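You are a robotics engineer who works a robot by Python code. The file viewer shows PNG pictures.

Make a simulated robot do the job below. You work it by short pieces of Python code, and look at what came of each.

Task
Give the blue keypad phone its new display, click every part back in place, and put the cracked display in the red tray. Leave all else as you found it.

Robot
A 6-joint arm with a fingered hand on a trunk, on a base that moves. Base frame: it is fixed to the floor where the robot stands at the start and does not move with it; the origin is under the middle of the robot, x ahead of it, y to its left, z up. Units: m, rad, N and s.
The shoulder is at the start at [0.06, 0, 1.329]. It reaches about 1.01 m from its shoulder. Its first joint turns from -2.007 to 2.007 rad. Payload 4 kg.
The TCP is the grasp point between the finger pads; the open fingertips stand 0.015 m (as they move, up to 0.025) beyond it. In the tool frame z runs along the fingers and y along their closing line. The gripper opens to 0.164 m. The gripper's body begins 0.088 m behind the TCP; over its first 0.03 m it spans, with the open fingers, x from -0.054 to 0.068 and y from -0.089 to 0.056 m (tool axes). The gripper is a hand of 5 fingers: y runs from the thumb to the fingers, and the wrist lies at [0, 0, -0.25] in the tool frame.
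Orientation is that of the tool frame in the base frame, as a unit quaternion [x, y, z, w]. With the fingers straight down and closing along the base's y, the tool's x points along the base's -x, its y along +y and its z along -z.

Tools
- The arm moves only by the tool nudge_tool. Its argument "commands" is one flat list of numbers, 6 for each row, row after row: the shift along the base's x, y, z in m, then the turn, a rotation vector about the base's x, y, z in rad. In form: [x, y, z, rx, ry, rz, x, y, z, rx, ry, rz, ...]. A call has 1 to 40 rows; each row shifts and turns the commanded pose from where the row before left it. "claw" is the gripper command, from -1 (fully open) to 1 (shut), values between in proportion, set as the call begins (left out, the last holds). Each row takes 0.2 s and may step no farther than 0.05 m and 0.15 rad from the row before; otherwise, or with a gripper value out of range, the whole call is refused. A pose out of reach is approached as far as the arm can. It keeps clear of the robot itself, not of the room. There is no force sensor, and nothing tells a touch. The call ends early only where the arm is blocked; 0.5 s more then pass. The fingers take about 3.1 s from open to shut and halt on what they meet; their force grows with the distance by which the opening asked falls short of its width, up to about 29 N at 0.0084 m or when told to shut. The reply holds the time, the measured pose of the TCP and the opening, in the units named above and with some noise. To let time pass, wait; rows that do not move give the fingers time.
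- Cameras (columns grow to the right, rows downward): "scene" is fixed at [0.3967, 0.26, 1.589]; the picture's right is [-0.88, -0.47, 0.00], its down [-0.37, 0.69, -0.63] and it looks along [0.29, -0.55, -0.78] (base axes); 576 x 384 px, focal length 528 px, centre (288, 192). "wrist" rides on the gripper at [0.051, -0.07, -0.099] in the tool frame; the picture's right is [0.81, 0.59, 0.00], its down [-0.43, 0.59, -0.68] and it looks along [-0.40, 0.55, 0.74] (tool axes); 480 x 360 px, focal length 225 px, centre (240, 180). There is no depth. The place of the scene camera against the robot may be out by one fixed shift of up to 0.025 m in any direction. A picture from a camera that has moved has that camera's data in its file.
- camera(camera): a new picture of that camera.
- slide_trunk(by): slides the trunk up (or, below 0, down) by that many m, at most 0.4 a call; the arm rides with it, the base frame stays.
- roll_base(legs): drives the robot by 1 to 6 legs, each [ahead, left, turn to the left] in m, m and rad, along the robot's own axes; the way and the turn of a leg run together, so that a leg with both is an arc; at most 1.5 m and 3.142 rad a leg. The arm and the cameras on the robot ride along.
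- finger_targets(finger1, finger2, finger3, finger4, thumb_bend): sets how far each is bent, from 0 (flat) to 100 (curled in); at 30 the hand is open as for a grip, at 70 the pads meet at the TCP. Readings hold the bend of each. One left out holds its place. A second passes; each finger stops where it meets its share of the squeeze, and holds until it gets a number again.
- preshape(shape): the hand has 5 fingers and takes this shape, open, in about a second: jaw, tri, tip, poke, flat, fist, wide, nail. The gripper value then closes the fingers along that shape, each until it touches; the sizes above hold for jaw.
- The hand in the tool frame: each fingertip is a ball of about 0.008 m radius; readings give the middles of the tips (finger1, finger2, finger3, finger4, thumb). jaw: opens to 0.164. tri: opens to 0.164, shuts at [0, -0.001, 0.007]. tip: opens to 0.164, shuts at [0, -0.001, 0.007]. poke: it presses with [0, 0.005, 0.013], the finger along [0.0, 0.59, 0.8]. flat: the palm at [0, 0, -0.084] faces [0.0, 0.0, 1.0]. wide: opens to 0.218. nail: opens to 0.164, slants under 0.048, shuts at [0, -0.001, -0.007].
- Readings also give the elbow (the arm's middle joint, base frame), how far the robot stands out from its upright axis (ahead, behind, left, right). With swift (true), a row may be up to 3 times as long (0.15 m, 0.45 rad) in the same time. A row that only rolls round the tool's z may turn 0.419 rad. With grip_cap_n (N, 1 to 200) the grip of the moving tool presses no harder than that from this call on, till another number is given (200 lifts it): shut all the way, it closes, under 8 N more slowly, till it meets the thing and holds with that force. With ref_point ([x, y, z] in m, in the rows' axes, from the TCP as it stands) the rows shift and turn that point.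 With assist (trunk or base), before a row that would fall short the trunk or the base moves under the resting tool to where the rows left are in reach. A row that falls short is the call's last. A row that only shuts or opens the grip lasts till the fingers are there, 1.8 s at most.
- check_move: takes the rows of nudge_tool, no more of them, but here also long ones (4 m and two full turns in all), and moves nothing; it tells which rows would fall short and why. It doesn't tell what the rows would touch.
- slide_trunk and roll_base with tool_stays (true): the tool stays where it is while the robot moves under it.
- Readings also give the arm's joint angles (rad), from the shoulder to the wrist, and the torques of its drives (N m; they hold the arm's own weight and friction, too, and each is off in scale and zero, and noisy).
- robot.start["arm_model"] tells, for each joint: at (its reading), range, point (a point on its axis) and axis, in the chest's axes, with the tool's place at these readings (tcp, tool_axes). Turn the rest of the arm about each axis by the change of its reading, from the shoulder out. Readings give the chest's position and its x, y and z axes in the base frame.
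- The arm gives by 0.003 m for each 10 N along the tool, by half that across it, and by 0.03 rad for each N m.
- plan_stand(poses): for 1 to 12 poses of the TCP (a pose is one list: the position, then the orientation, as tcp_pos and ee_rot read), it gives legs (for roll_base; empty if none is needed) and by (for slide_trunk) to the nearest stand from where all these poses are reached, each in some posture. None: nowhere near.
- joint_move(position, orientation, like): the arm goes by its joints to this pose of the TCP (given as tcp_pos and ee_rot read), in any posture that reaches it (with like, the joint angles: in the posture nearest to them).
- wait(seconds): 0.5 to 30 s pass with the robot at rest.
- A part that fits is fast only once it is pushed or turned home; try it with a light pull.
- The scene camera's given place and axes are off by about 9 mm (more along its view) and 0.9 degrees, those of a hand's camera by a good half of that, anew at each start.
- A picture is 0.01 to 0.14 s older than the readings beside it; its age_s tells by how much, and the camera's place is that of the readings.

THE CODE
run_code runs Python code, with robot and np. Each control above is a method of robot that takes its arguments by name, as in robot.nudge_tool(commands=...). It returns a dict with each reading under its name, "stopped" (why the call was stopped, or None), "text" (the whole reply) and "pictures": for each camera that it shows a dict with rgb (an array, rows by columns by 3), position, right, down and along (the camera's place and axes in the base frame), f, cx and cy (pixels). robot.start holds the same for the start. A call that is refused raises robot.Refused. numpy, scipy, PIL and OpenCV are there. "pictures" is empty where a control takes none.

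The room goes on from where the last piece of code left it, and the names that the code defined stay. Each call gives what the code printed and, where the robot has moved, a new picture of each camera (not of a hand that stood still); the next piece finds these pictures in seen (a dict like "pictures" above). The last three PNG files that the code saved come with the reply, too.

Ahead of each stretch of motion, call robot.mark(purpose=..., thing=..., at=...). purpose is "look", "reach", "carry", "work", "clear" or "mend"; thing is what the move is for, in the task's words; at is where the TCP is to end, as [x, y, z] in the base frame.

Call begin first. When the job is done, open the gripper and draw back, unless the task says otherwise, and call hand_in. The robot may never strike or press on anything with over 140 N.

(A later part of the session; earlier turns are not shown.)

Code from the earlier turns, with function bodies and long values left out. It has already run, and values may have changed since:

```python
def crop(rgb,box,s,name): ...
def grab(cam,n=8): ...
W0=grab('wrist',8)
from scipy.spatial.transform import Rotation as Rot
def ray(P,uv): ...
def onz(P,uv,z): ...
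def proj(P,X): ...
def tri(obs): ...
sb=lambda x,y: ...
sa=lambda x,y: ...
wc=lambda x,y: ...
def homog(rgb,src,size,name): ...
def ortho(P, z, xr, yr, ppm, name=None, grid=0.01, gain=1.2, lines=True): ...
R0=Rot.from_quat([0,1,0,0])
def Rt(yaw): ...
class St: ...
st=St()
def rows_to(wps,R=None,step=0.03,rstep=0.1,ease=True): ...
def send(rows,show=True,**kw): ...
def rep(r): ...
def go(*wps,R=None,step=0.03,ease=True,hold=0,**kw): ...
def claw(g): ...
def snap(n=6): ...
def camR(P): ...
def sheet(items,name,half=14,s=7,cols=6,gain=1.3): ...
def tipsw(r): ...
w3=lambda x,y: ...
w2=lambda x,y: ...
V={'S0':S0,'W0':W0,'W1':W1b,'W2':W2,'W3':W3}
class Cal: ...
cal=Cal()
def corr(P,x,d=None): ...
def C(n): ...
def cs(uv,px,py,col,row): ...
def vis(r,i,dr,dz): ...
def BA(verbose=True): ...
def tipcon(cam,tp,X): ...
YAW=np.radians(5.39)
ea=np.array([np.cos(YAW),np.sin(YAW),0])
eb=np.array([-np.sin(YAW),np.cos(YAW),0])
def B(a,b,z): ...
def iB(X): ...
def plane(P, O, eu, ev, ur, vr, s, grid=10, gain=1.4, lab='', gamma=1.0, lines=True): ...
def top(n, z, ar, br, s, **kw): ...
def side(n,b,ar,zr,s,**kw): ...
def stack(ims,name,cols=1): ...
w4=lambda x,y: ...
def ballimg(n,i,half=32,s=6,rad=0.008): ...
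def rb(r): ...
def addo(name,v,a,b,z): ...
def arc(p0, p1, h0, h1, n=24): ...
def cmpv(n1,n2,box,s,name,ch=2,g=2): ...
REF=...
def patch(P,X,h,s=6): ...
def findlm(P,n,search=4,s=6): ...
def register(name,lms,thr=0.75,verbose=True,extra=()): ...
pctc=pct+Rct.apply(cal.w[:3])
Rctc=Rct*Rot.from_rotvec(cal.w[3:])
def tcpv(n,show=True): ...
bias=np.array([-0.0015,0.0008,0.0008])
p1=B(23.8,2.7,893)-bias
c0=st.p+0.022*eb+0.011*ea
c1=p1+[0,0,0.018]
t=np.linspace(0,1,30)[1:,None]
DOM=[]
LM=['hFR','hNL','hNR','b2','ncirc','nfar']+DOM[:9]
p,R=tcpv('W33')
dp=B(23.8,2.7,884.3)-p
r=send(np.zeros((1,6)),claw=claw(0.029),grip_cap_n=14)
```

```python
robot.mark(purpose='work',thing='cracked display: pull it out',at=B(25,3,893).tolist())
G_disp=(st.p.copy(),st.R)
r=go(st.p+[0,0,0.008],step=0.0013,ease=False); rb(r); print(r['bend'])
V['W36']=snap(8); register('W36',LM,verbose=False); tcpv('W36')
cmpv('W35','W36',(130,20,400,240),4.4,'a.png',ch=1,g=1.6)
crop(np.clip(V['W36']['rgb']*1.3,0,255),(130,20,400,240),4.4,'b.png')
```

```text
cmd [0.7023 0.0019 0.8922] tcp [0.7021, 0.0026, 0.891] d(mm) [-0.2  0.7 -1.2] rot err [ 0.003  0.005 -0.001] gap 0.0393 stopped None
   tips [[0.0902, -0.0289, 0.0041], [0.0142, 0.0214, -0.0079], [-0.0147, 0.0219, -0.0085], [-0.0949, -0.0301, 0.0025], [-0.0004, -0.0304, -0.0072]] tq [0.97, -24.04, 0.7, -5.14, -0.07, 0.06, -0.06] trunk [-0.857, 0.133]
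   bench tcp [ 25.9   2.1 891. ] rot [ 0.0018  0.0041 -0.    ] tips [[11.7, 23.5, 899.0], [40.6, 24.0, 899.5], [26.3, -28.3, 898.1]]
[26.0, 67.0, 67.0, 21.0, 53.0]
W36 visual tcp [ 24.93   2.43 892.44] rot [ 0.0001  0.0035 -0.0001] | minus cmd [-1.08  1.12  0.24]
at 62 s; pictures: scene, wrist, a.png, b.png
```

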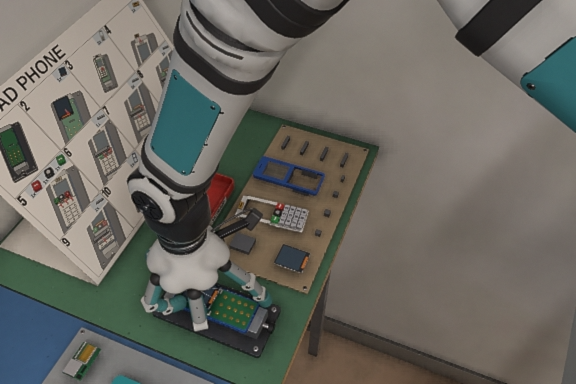

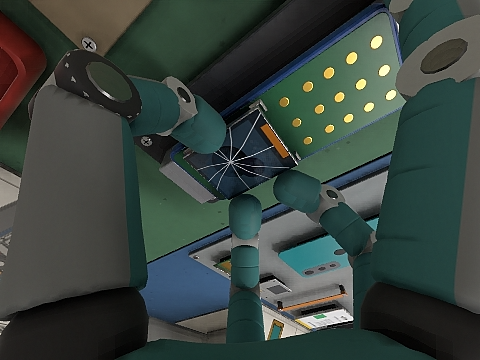

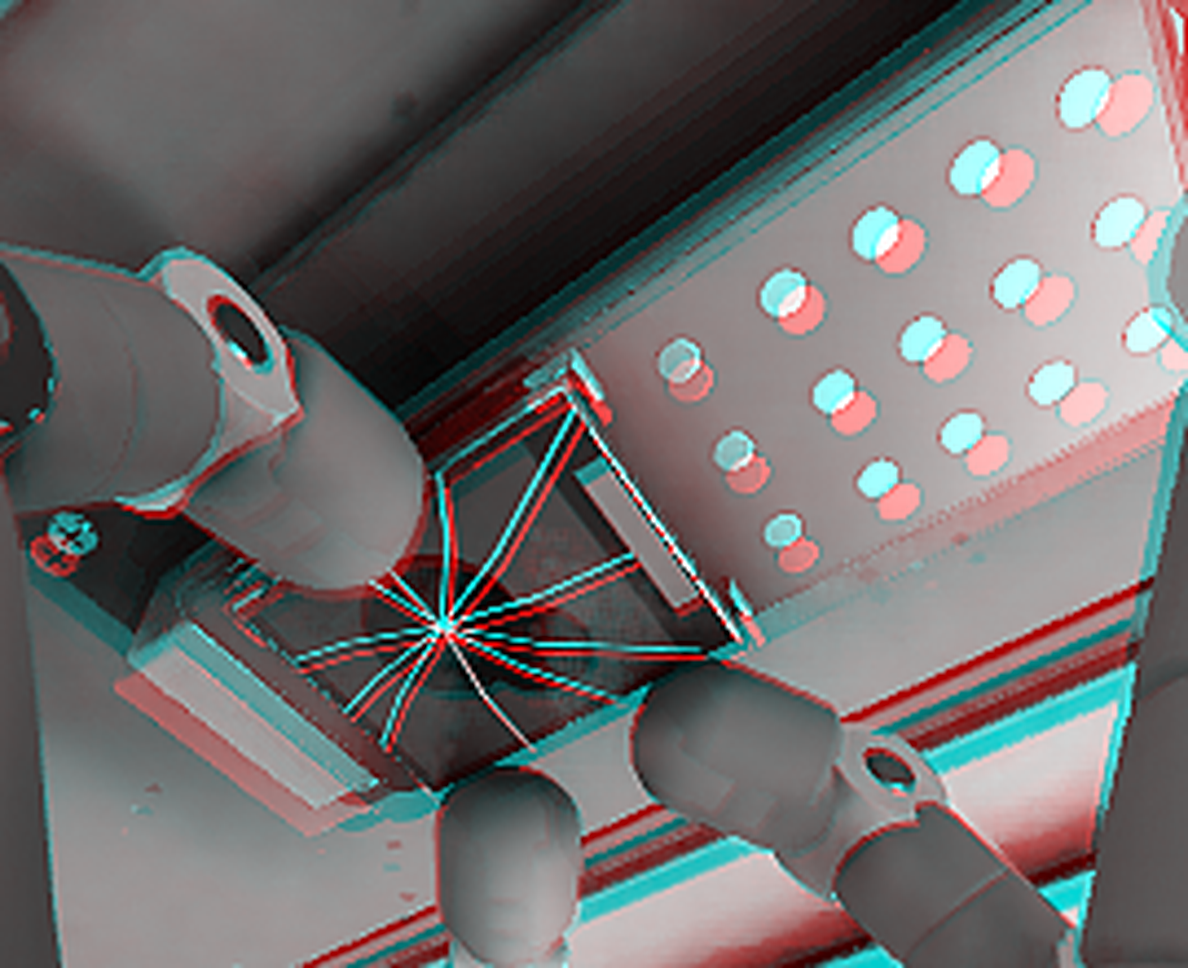

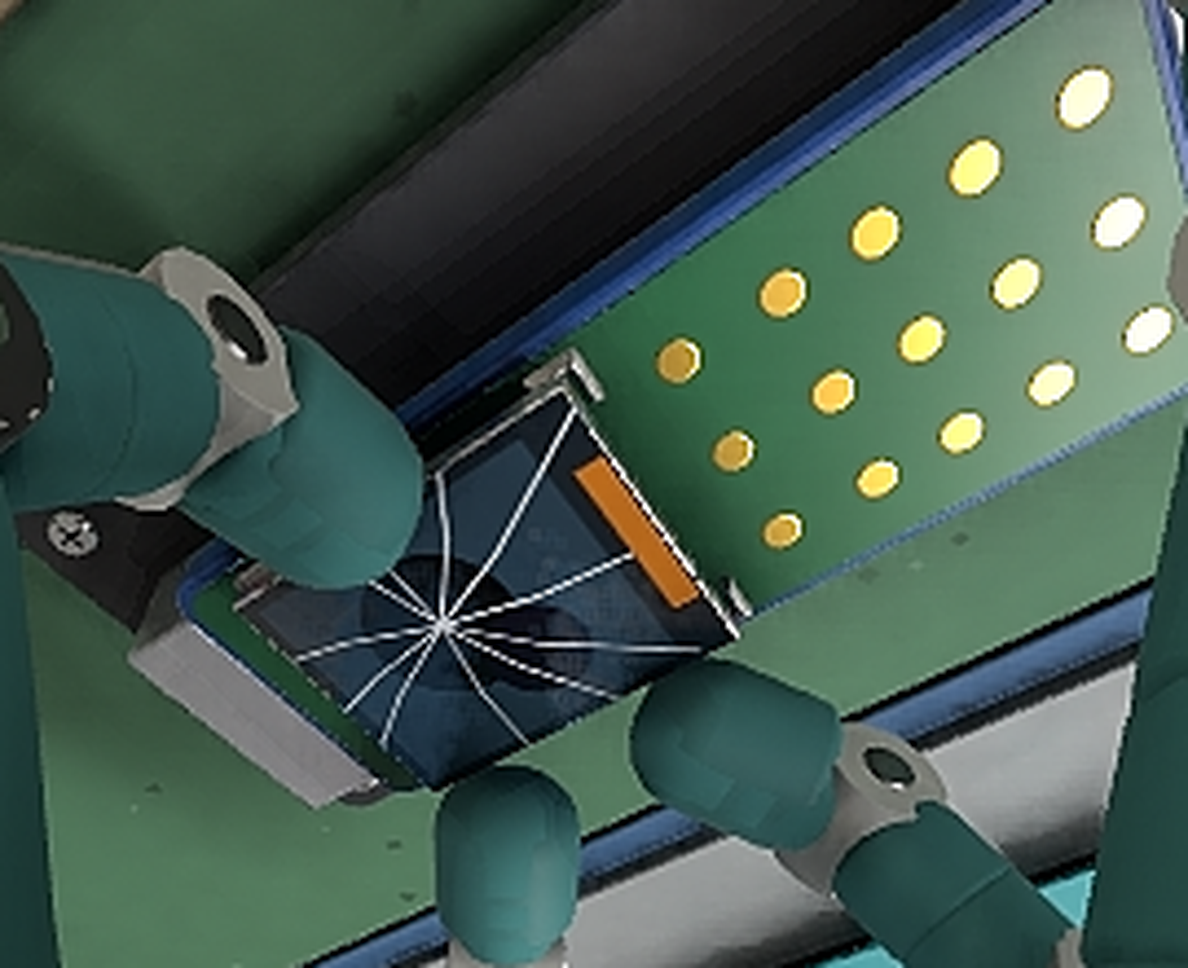

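```python
CT={'position':pctc,'right':Rctc.as_matrix()[:,0],'down':Rctc.as_matrix()[:,1],'along':Rctc.as_matrix()[:,2],'f':W0['f'],'cx':240.,'cy':180.}
for nm,uv in (('DIP',(184.1,94.5)),('PIP',(107,79))):
    o,d=ray(CT,uv); print(nm,(o+d*(0.0105-o[0])/d[0])*1e3)
# sheet plane: bottom edge on the table, lean from the right angle between its edges
SC=C('S0')
bl=onz(SC,(98.3,283),0.8515); br=onz(SC,(219.7,115),0.8515); print('sheet foot',iB(bl),iB(br))
for nm,p0,uv in (('right',br,(142,0)),('left',bl,(0,194))):
    o,d=ray(SC,uv); e=(bl-br)/np.linalg.norm(bl-br); X=o+d*((p0-o)@e)/(d@e); v=iB(X)-iB(p0); print(nm,iB(X),np.degrees(np.arctan2(v[2],v[0])))
print(V['W36']['r']['fingertips'])
```

```text
DIP [ 10.5    -51.9321 -19.2784]
PIP [ 10.5    -68.8798 -45.4856]
sheet foot [195.2322  25.7173 851.5   ] [ 196.3971 -393.6     851.5   ]
right [ 324.734  -393.2434 1077.8856] 60.45130722236616
left [ 297.9746   26.0028 1023.8435] 59.19876485085645
[[0.0902, -0.0289, 0.0041], [0.0142, 0.0214, -0.0079], [-0.0147, 0.0219, -0.0085], [-0.0949, -0.0301, 0.0025], [-0.0004, -0.0304, -0.0072]]
at 62 s; pictures: none, as the robot has not moved
```

```python
def handpts(r_t,r_f,idle):
    P=[]
    for ang,r0 in ((-90,r_t),(54,r_f),(126,r_f)):
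        u=np.array([np.cos(np.radians(ang)),np.sin(np.radians(ang))])
        ch=np.array([[r0,-7.5],[r0+22,-19.3],[r0+39,-45.5],[45,-92]])
        for i in range(3):
            for t in np.linspace(0,1,7):
                q=ch[i]*(1-t)+ch[i+1]*t; P.append([q[0]*u[0],q[0]*u[1],q[1]])
    for ang in (-18,198):
        u=np.array([np.cos(np.radians(ang)),np.sin(np.radians(ang))])
        for t in np.linspace(0,1,12):
            q=np.array(idle)*(1-t)+np.array([50,-92])*t; P.append([q[0]*u[0],q[0]*u[1],q[1]])
    return np.array(P)
HP=np.r_[handpts(30,26.5,(110,-4)),handpts(32.5,30,(119,-11))]
def dbox(P,lo,hi): return np.linalg.norm(np.maximum(np.maximum(np.array(lo)-P,P-np.array(hi)),0),axis=-1)
BOX=[((80,-235,850),(83,-96,871)),((163,-235,850),(166,-96,871)),((80,-235,850),(166,-232,871)),((80,-99,850),(166,-96,871)),
     ((-113,-402,850),(64,-82,855)),((-3,-138,850),(33,-108,863.5)),((-70,-222,850),(52,-164,873)),((-64,-310,850),(61,-258,872)),((-86,-40,850),(86,40,861)),((-97,-144,850),(-48,-103,868))]
def clear(psi,a,b,z):
    Rm=(Rot.from_euler('z',psi,degrees=True)*R0).as_matrix(); P=HP@Rm.T+[a,b,z]
    d=min(dbox(P,*bx).min() for bx in BOX)
    d=min(d,((196-P[:,0])*0.866+(P[:,2]-851.5)*0.5).min())
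    Q=np.array([[sx*24,-4+sy*20,0] for sx in(-1,1) for sy in(-1,1)])@Rm.T+[a,b,z]
    return min(d-9,Q[:,0].min()-85,160-Q[:,0].max(),Q[:,1].min()+229,-102-Q[:,1].max())
res=[]
for psi in range(-95,-19,5):
    best=None
    for a in np.arange(108,134,2.):
        for b in np.arange(-200,-135,4.):
            if clear(psi,a,b,872)<2: continue
            z=872
            while z>856 and clear(psi,a,b,z-1)>=2: z-=1
            if best is None or z<best[3]: best=(psi,a,b,z)
    print(best)
```

```text
(-95, np.float64(126.0), np.float64(-192.0), 871)
(-90, np.float64(128.0), np.float64(-188.0), 870)
(-85, np.float64(126.0), np.float64(-184.0), 871)
(-80, np.float64(126.0), np.float64(-184.0), 871)
(-75, np.float64(124.0), np.float64(-196.0), 871)
(-70, np.float64(124.0), np.float64(-196.0), 871)
(-65, np.float64(122.0), np.float64(-192.0), 871)
(-60, np.float64(122.0), np.float64(-192.0), 870)
(-55, np.float64(122.0), np.float64(-168.0), 870)
(-50, np.float64(122.0), np.float64(-160.0), 870)
(-45, np.float64(122.0), np.float64(-192.0), 870)
(-40, np.float64(122.0), np.float64(-192.0), 870)
(-35, np.float64(122.0), np.float64(-184.0), 869)
(-30, np.float64(120.0), np.float64(-172.0), 869)
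None
None
at 62 s; pictures: none, as the robot has not moved
```

```python
robot.mark(purpose='carry',thing='cracked display into the red tray',at=B(120.5,-178,867).tolist())
tgt=B(120.5,-178,873)-bias
r=go(*arc(st.p,tgt,0.04,0.06),R=Rot.from_euler('z',np.radians(-33))*Rt(YAW),step=0.028,grip_cap_n=7); rb(r); print(r['bend'])
V['W37']=snap(6); V['S37']=grab('scene',6); cal.d['W37']=np.zeros(6)
crop(np.clip(V['W37']['rgb']*1.3,0,255),(90,20,420,300),3.4,'a.png')
crop(V['S37']['rgb'],(130,110,310,270),6,'b.png')
stack([top('S37',886,(-70,70),(-32,32),8,gain=1.3)],'c.png')
```

```text
cmd [ 0.8147 -0.1686  0.8722] tcp [0.8134, -0.1694, 0.8719] d(mm) [-1.3 -0.8 -0.3] rot err [-0.003  0.003 -0.005] gap 0.0403 stopped None
   tips [[0.0887, -0.0282, 0.0047], [0.0168, 0.022, -0.0073], [-0.017, 0.023, -0.008], [-0.0949, -0.0301, 0.0025], [0.0004, -0.0304, -0.0081]] tq [-0.07, -28.21, 0.97, -8.28, -0.18, 0.03, 0.03] trunk [-0.857, 0.133]
   bench tcp [ 120.6 -179.6  871.9] rot [-0.0041  0.0018 -0.5806] tips [[118.6, -152.0, 879.1], [147.4, -169.7, 879.8], [103.6, -204.8, 880.1]]
[27.0, 65.0, 65.0, 21.0, 53.0]
at 65 s; pictures: scene, wrist, a.png, b.png, c.png
```

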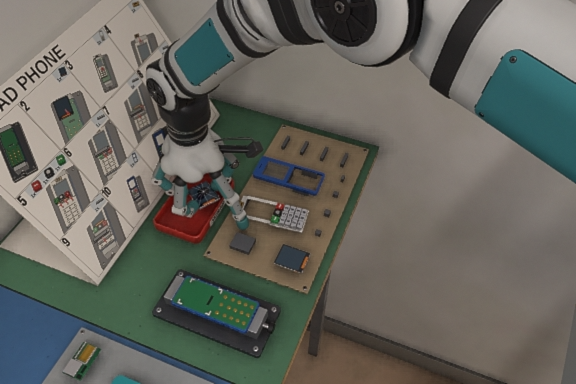

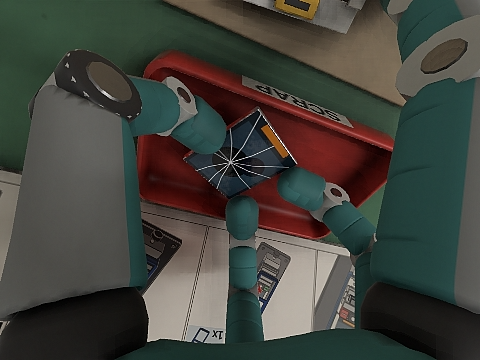

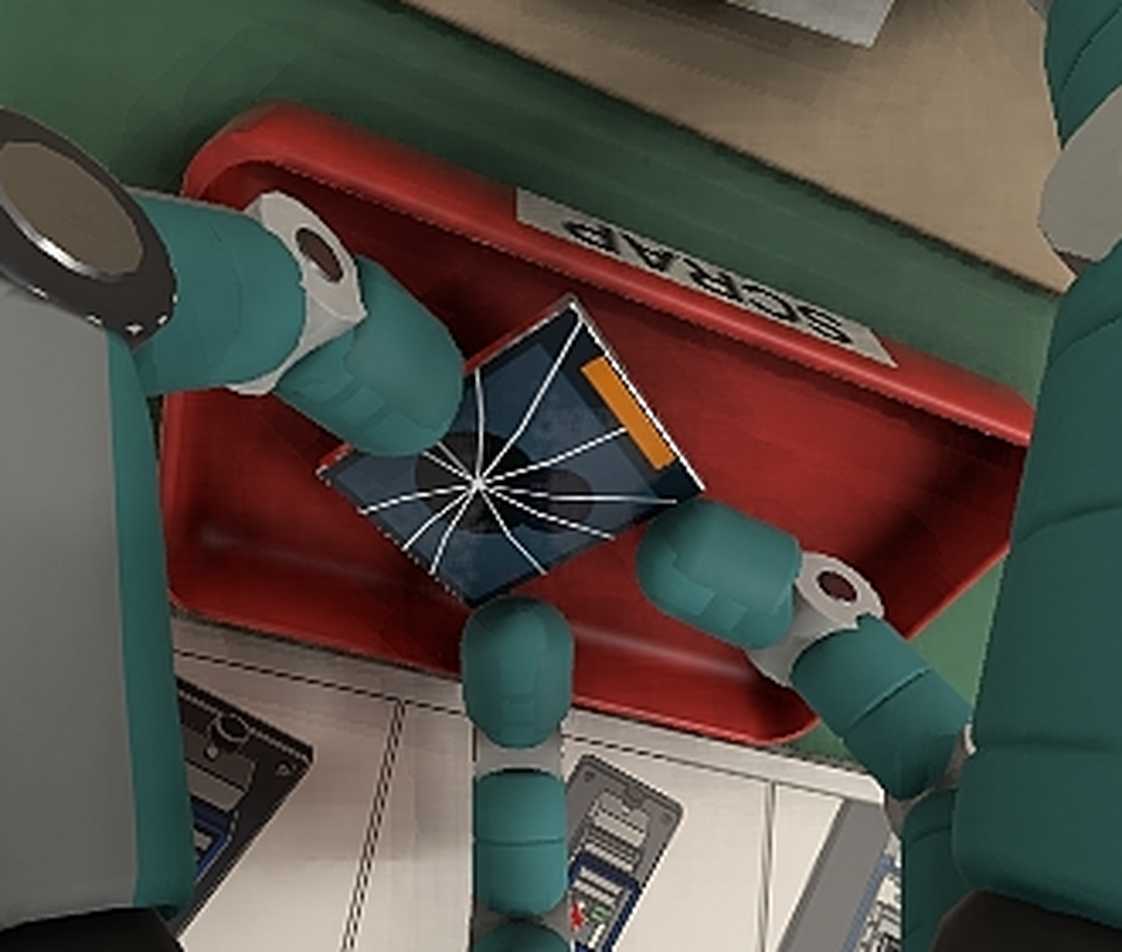

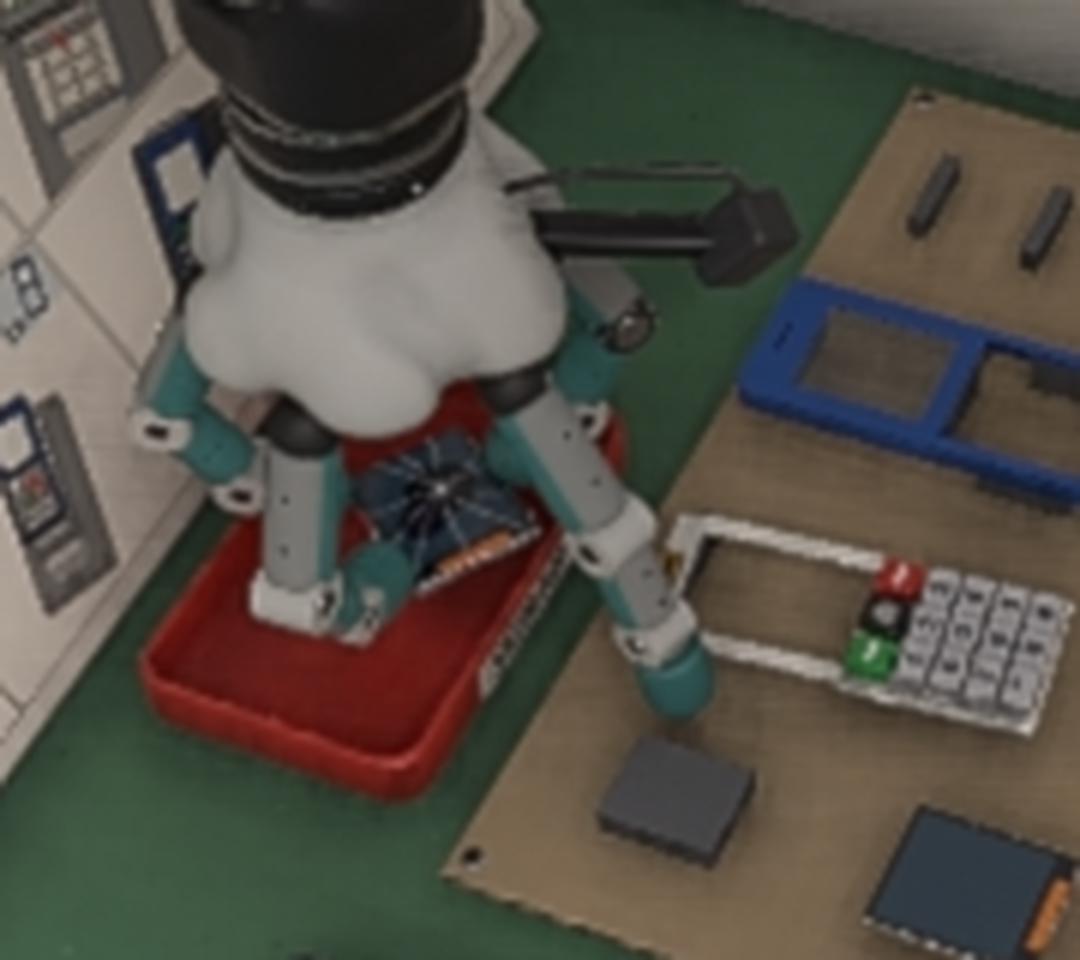

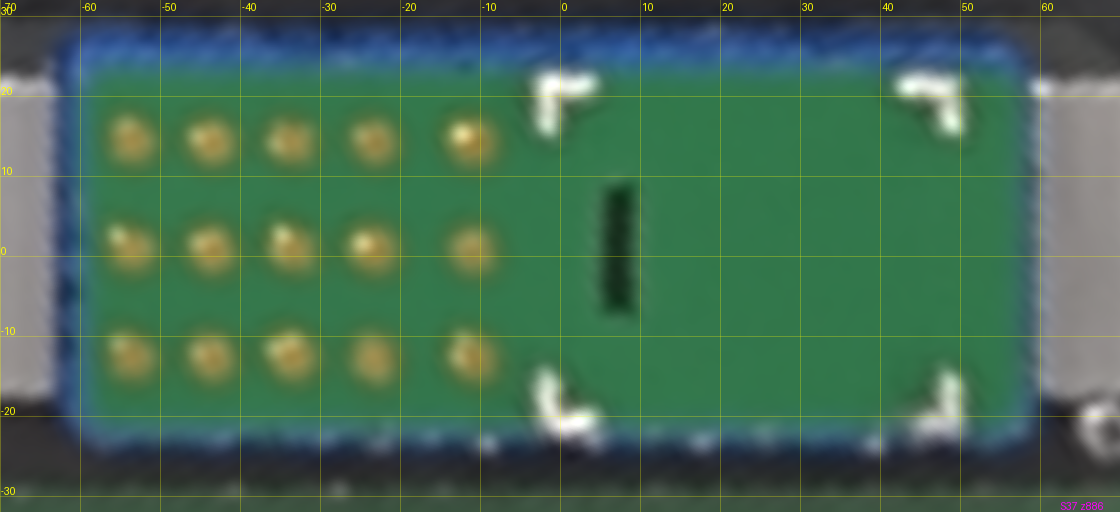

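```python
r=robot.finger_targets(finger1=0,finger4=0); st.r=r; rep(r); print(r['bend'])
V['W38']=snap(6); cal.d['W38']=np.zeros(6)
cmpv('W37','W38',(130,20,400,240),4.4,'a.png',ch=1,g=1.6)
```

```text
cmd [ 0.8147 -0.1686  0.8722] tcp [0.8134, -0.1695, 0.872] d(mm) [-1.3 -0.9 -0.2] rot err [-0.004  0.001 -0.005] gap 0.0856 stopped None
   tips [[0.099, -0.032, -0.0016], [0.0168, 0.022, -0.0073], [-0.017, 0.023, -0.008], [-0.1, -0.032, -0.0007], [0.0004, -0.0304, -0.0081]] tq [0.29, -27.78, 0.54, -7.76, -0.07, -0.01, 0.02] trunk [-0.857, 0.133]
[18.0, 65.0, 65.0, 17.0, 53.0]
at 66 s; pictures: scene, wrist, a.png
```

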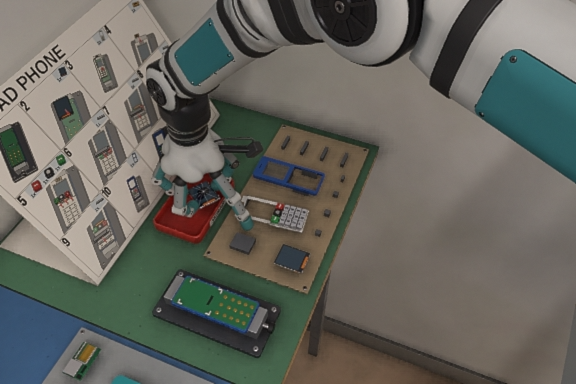

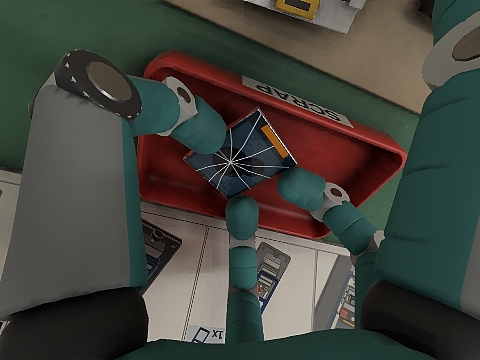

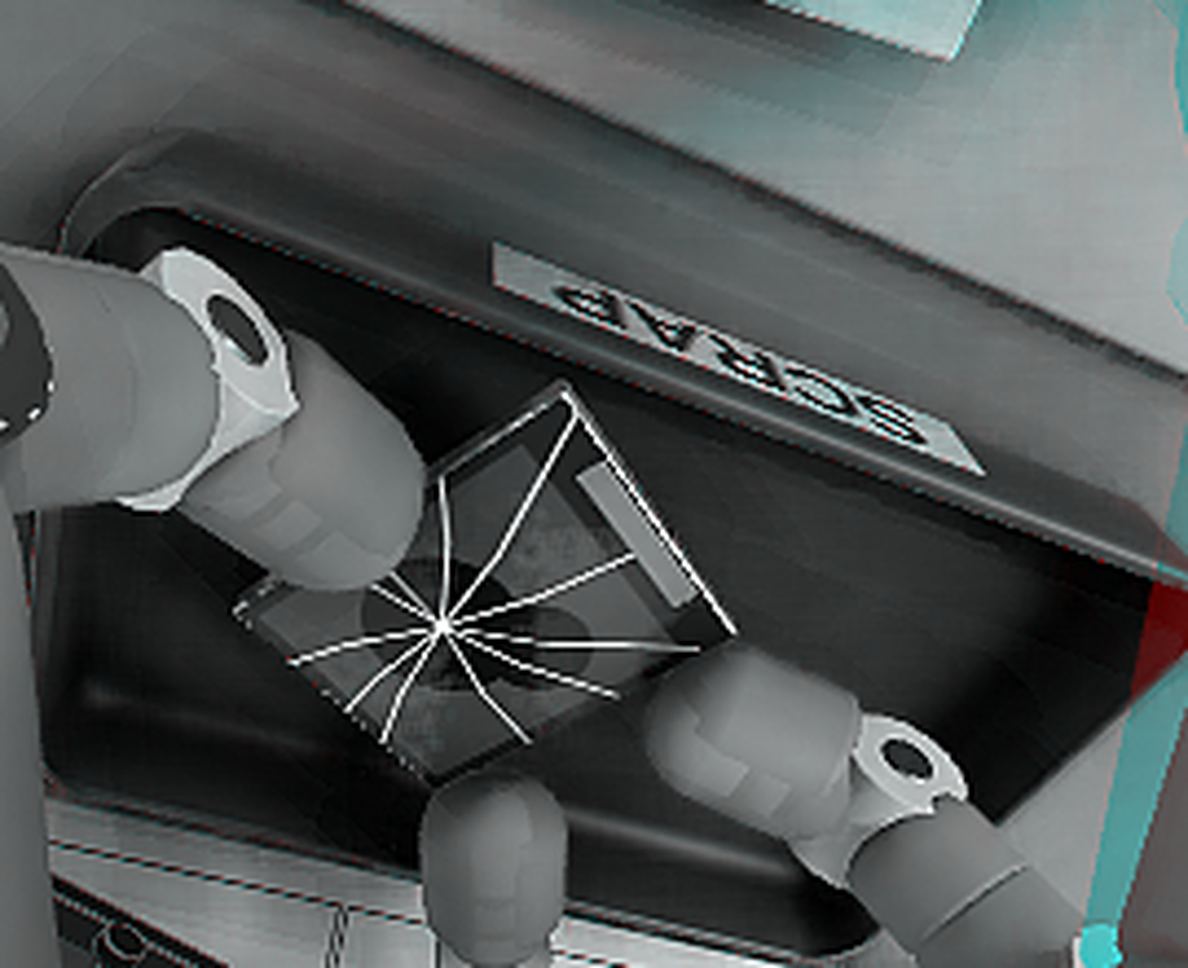

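```python
r=go(st.p-[0,0,0.0075],step=0.002,ease=False); rb(r); print(r['bend'])
robot.mark(purpose='clear',thing='cracked display',at=B(120,-178,895).tolist())
r=send([[0]*6,[0,0,0.001,0,0,0],[0,0,0.001,0,0,0]],claw=claw(0.048)); rb(r); print(r['bend'])
V['W39']=snap(6); V['S39']=grab('scene',6); cal.d['W39']=np.zeros(6)
crop(np.clip(V['W39']['rgb']*1.3,0,255),(90,20,420,300),3.4,'a.png')
crop(V['S39']['rgb'],(130,110,310,270),6,'b.png')
```

```text
cmd [ 0.8147 -0.1686  0.8647] tcp [0.813, -0.1688, 0.8658] d(mm) [-1.7 -0.2  1.1] rot err [-0.003 -0.003 -0.005] gap 0.0879 stopped None
   tips [[0.1028, -0.0333, -0.0033], [0.0168, 0.022, -0.0073], [-0.017, 0.023, -0.008], [-0.099, -0.0323, 0.001], [0.0, -0.0303, -0.0071]] tq [-0.19, -25.41, -0.18, -6.48, 0.03, -0.02, 0.03] trunk [-0.857, 0.133]
   bench tcp [ 120.2 -179.   865.8] rot [-0.0018 -0.0041 -0.5806] tips [[118.2, -151.4, 873.0], [147.0, -169.1, 873.9], [103.6, -204.3, 872.9]]
[15.0, 65.0, 65.0, 17.0, 53.0]
cmd [ 0.8147 -0.1686  0.8667] tcp [0.8137, -0.1687, 0.8667] d(mm) [-1.  -0.1  0. ] rot err [-0.001 -0.004 -0.005] gap 0.0478 stopped None
   tips [[0.1016, -0.0327, -0.0025], [0.0187, 0.025, -0.0068], [-0.0193, 0.0252, -0.0077], [-0.0994, -0.0318, 0.0001], [0.0008, -0.0325, -0.0082]] tq [-1.16, -27.12, 0.58, -8.08, 0.14, 0.0, 0.05] trunk [-0.857, 0.133]
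   bench tcp [ 120.9 -179.   866.7] rot [ 0.0002 -0.0041 -0.5806] tips [[119.0, -147.8, 873.5], [150.9, -168.5, 874.5], [102.4, -205.7, 874.9]]
[16.0, 63.0, 63.0, 18.0, 51.0]
at 69 s; pictures: scene, wrist, a.png, b.png
```

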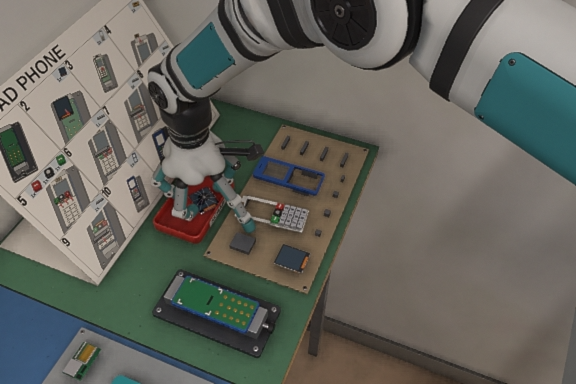

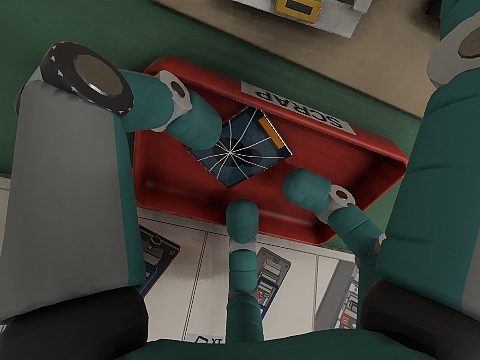

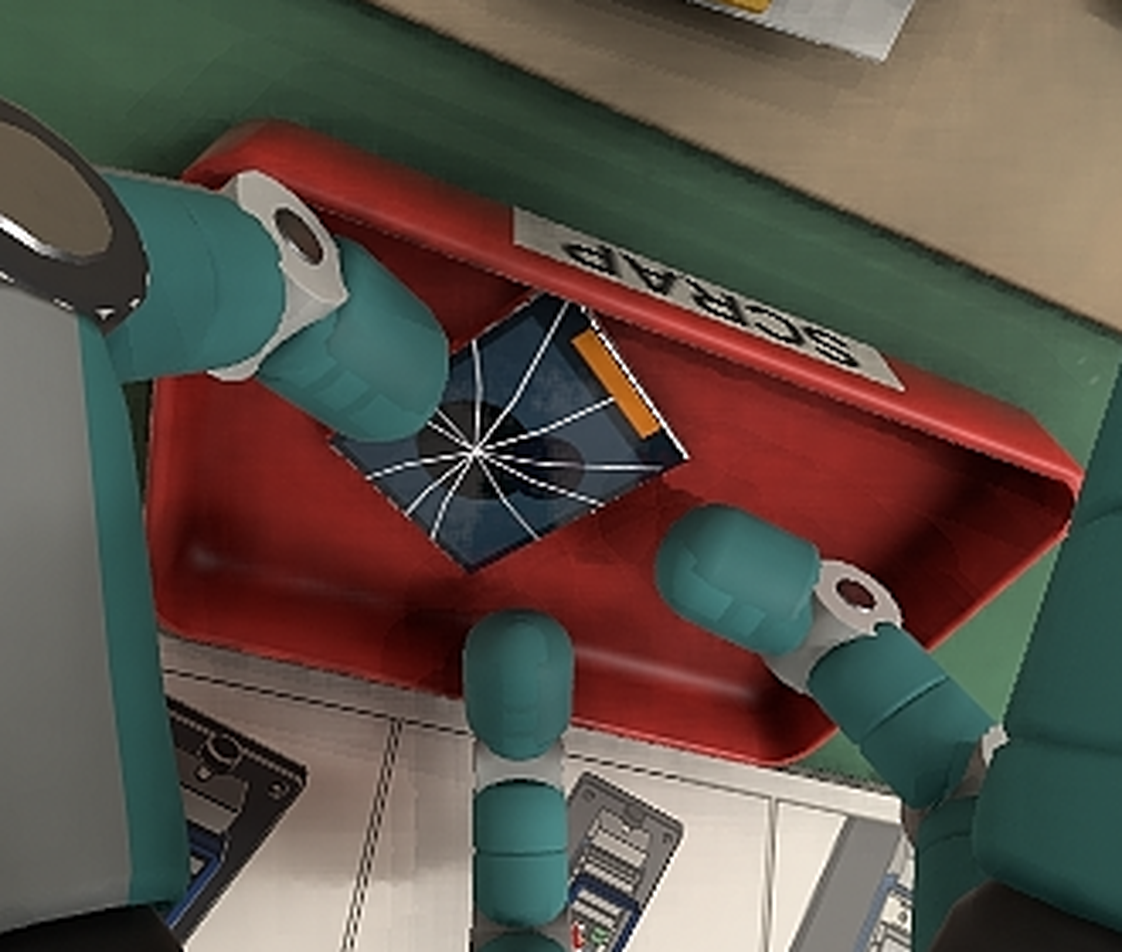

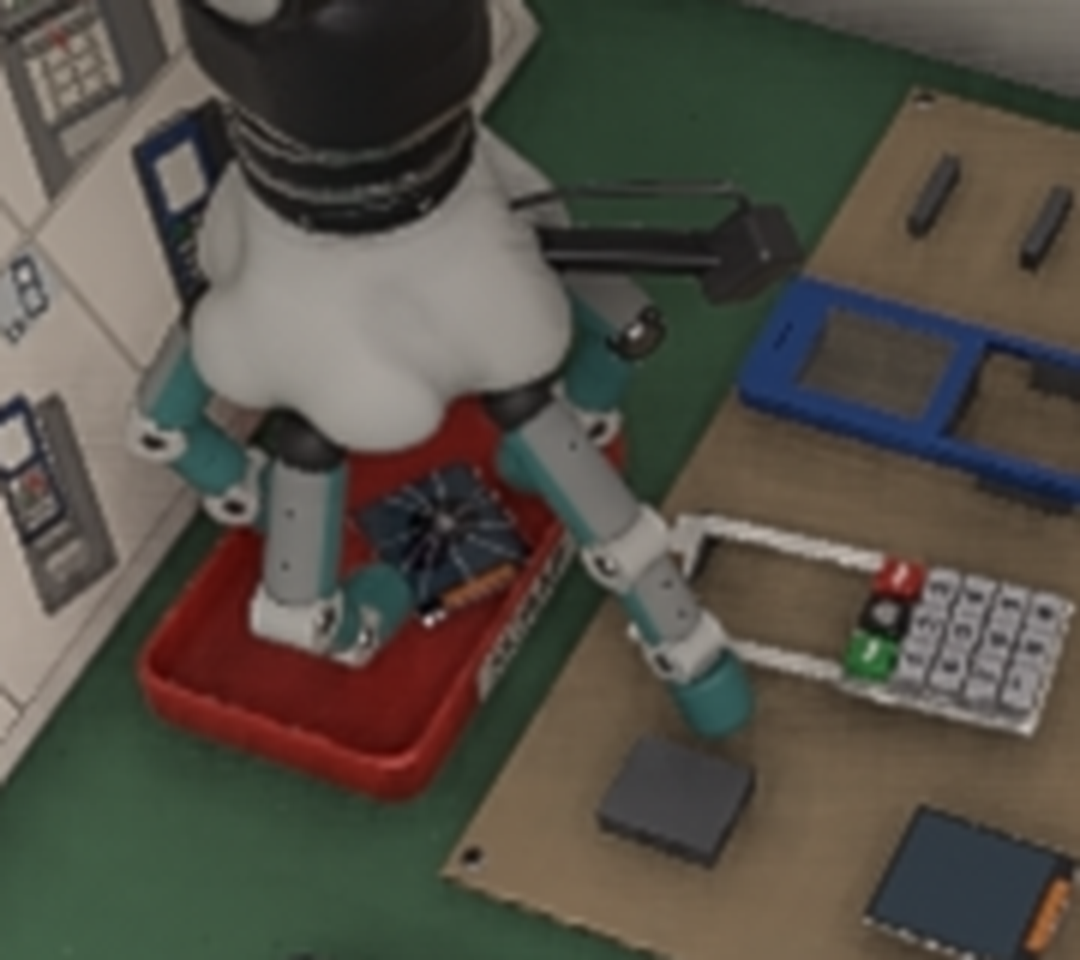

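```python
robot.mark(purpose='reach',thing='new display',at=B(-73,-121,866).tolist())
tgt=B(-73,-121,882)-bias
r=go(*arc(st.p,tgt,0.065,0.04),R=Rot.from_rotvec([0.0,-0.001,0.002])*Rt(YAW),step=0.028); rb(r); print(r['bend'])
V['W40']=snap(8); V['S40']=grab('scene',6)
register('W40',['b1','b2','hNR','hFR','dFL','pFL','sqFL']); tcpv('W40')
crop(np.clip(V['W40']['rgb']*1.3,0,255),(90,20,420,300),3.4,'a.png')
crop(V['S40']['rgb'],(190,160,390,320),5.5,'b.png')
stack([top('W40',867.6,(-110,-30),(-160,-90),12,gain=1.4,grid=5,lines=False)],'c.png')
```

```text
cmd [ 0.6167 -0.13    0.8812] tcp [0.6146, -0.1289, 0.8812] d(mm) [-2.1  1.1  0. ] rot err [ 0.002 -0.001 -0.   ] gap 0.0487 stopped None
   tips [[0.1136, -0.0363, -0.0115], [0.0192, 0.0251, -0.0077], [-0.019, 0.0261, -0.0072], [-0.114, -0.0376, -0.0102], [0.0004, -0.0329, -0.0078]] tq [-0.42, -22.14, 0.34, -3.72, -0.09, -0.03, 0.15] trunk [-0.857, 0.133]
   bench tcp [ -73.6 -120.6  881.2] rot [ 0.0021 -0.0019  0.0019] tips [[-92.8, -95.6, 888.9], [-54.6, -94.5, 888.5], [-73.9, -153.5, 888.9]]
[0.0, 63.0, 63.0, 0.0, 52.0]
W40 d [ 0.7 -0.3  0.2 -2.1  0.2  0.7] [('b1', 0.86, [0.1, 0.0]), ('b2', 0.78, [0.7, -0.1]), ('hNR', 0.93, [0.1, -0.8]), ('hFR', 0.78, [-0.0, -0.2]), ('dFL', 0.95, [-0.2, 0.3]), ('pFL', 0.81, [-0.9, 0.3])]
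W40 visual tcp [ -73.32 -120.35  881.82] rot [ 0.0019 -0.0007  0.0033] | minus cmd [-1.74  1.58  0.62]
at 73 s; pictures: scene, wrist, a.png, b.png, c.png
```

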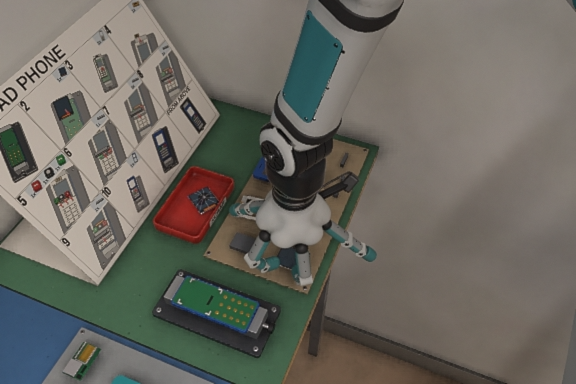

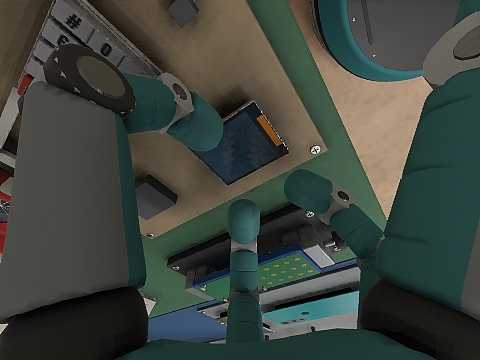

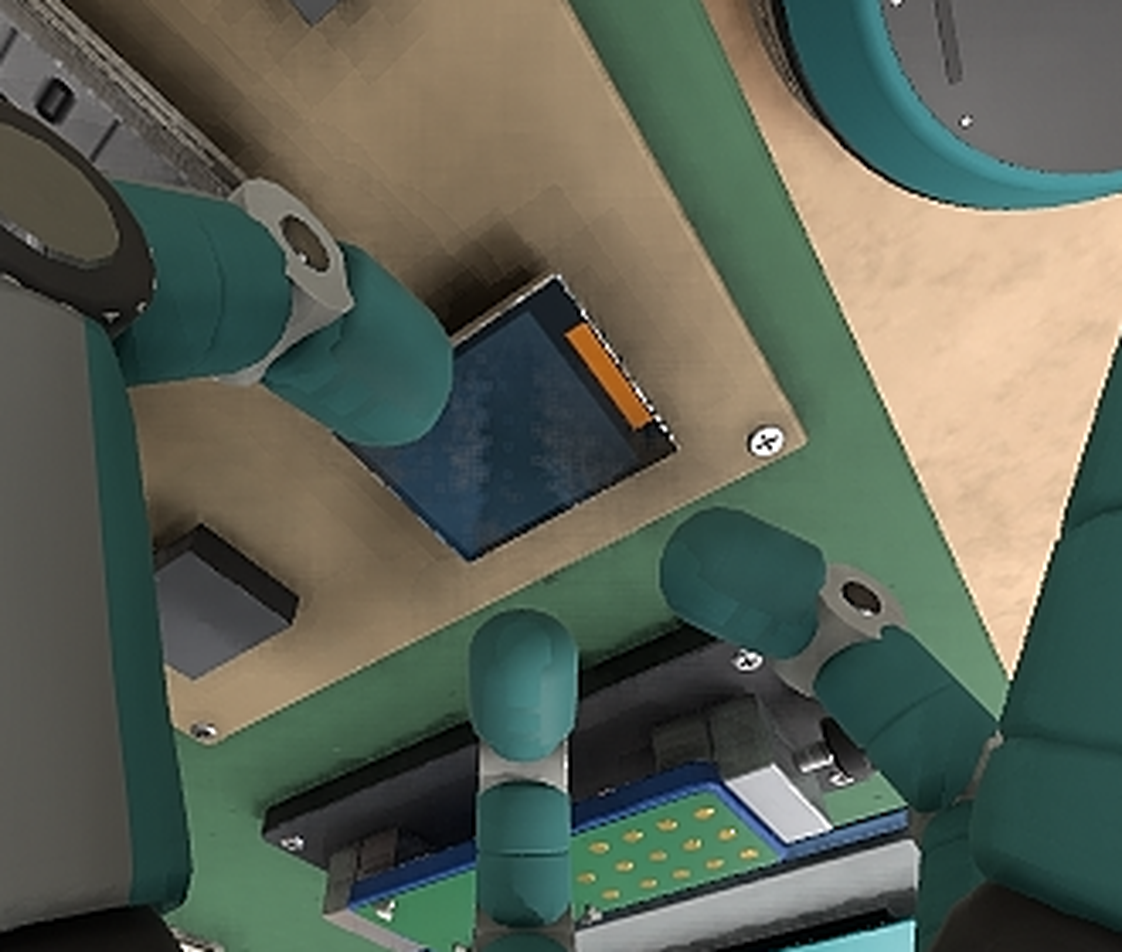

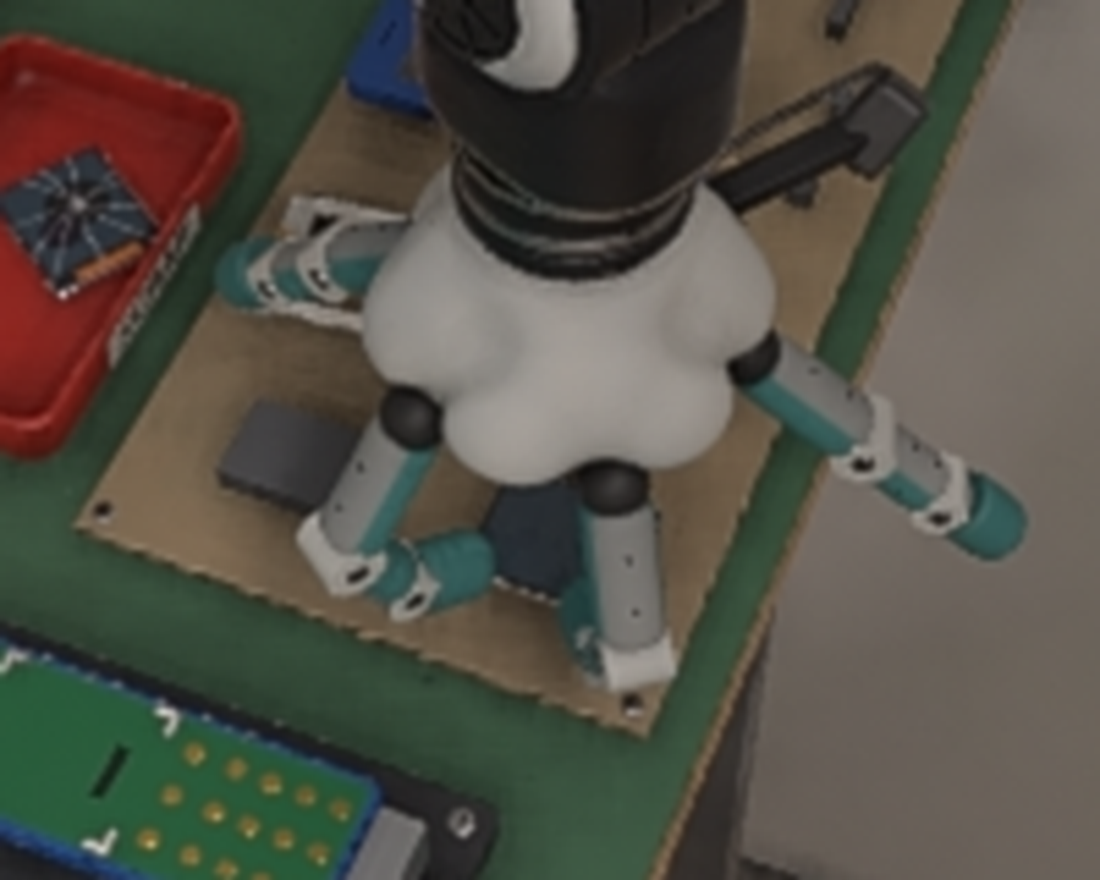

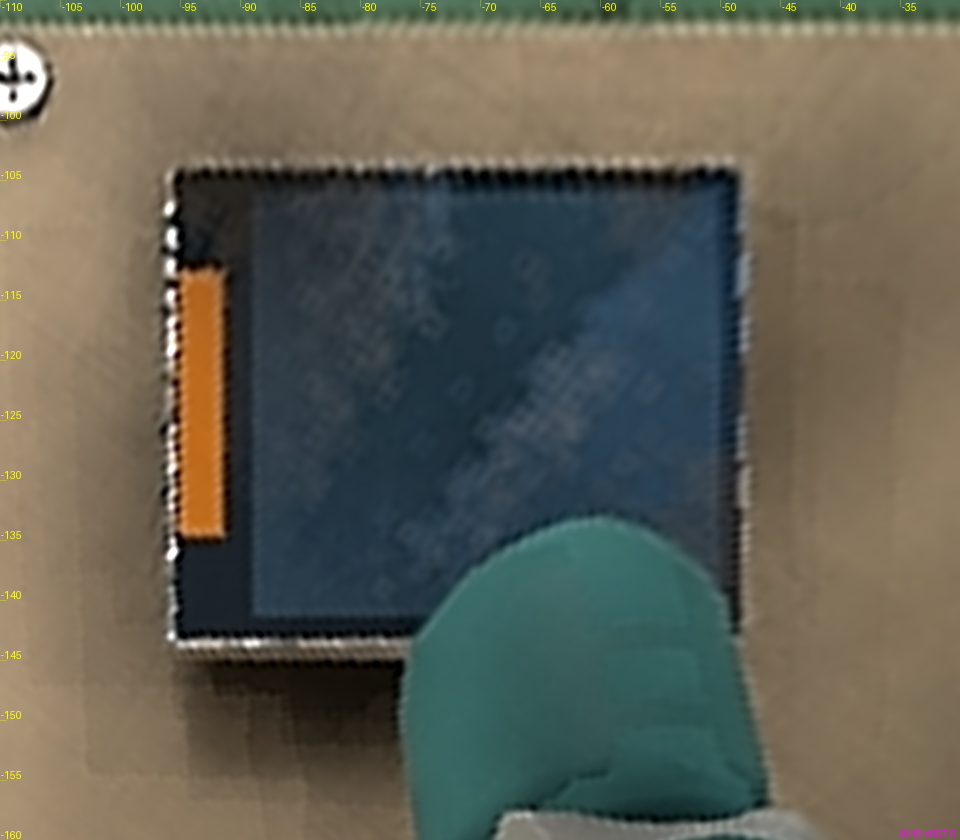

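```python
p,R=tcpv('W40',False)
dp=B(-71.6,-120.0,866.2)-p
r=go(st.p+dp*[1,1,0.5],st.p+dp,step=0.006,R=Rot.from_rotvec([-0.001,-0.001,0.001])*Rt(YAW)); rb(r); print(r['bend'])
V['W41']=snap(8)
for n,h in (('b1',5),('b2',6),('hNR',5),('hFR',6),('pFL',6)): REF[n+'_']=('W40',h); cal.X[n+'_']=cal.X[n]
cal.X['org']=B(-93.2,-112.7,867.6); cal.X['org2']=B(-93.2,-135.1,867.6); cal.X['dNL']=B(-95,-105,867.6); cal.X['dFL_']=B(-49,-105,867.6)
for n in ('org','org2','dNL','dFL_'): REF[n]=('W40',3.5)
register('W41',['b1_','b2_','hNR_','hFR_','pFL_','org','org2','dNL','dFL_']); tcpv('W41')
crop(np.clip(V['W41']['rgb']*1.3,0,255),(130,20,400,240),4.4,'a.png')
stack([top('W41',867.6,(-110,-30),(-160,-90),12,gain=1.4,grid=5,lines=False)],'c.png')
```

```text
cmd [ 0.6184 -0.1295  0.8656] tcp [0.6172, -0.1287, 0.867] d(mm) [-1.2  0.8  1.4] rot err [0.003 0.001 0.001] gap 0.0487 stopped None
   tips [[0.1136, -0.0363, -0.0115], [0.0192, 0.0251, -0.0077], [-0.019, 0.0261, -0.0072], [-0.114, -0.0376, -0.0102], [0.0004, -0.0329, -0.0078]] tq [0.48, -22.84, 0.91, -3.97, -0.17, -0.14, 0.04] trunk [-0.857, 0.133]
   bench tcp [ -70.9 -120.7  867. ] rot [0.002  0.0001 0.0019] tips [[-90.2, -95.6, 874.7], [-52.0, -94.5, 874.3], [-71.3, -153.6, 874.7]]
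[0.0, 63.0, 63.0, 0.0, 52.0]
W41 d [ 0.8  1.   1.5  0.3 -0.5 -0.7] [('b1_', 0.97, [-0.1, -0.1]), ('hNR_', 0.91, [-0.1, 0.1]), ('org', 0.9, [-0.0, -0.1]), ('org2', 0.95, [-0.0, 0.2]), ('dNL', 0.76, [0.9, 0.1]), ('dFL_', 0.8, [-0.1, 0.0])]
W41 visual tcp [ -71.12 -120.49  866.29] rot [ 0.002  -0.0001  0.0025] | minus cmd [-1.26  1.09  0.71]
at 74 s; pictures: scene, wrist, a.png, c.png
```

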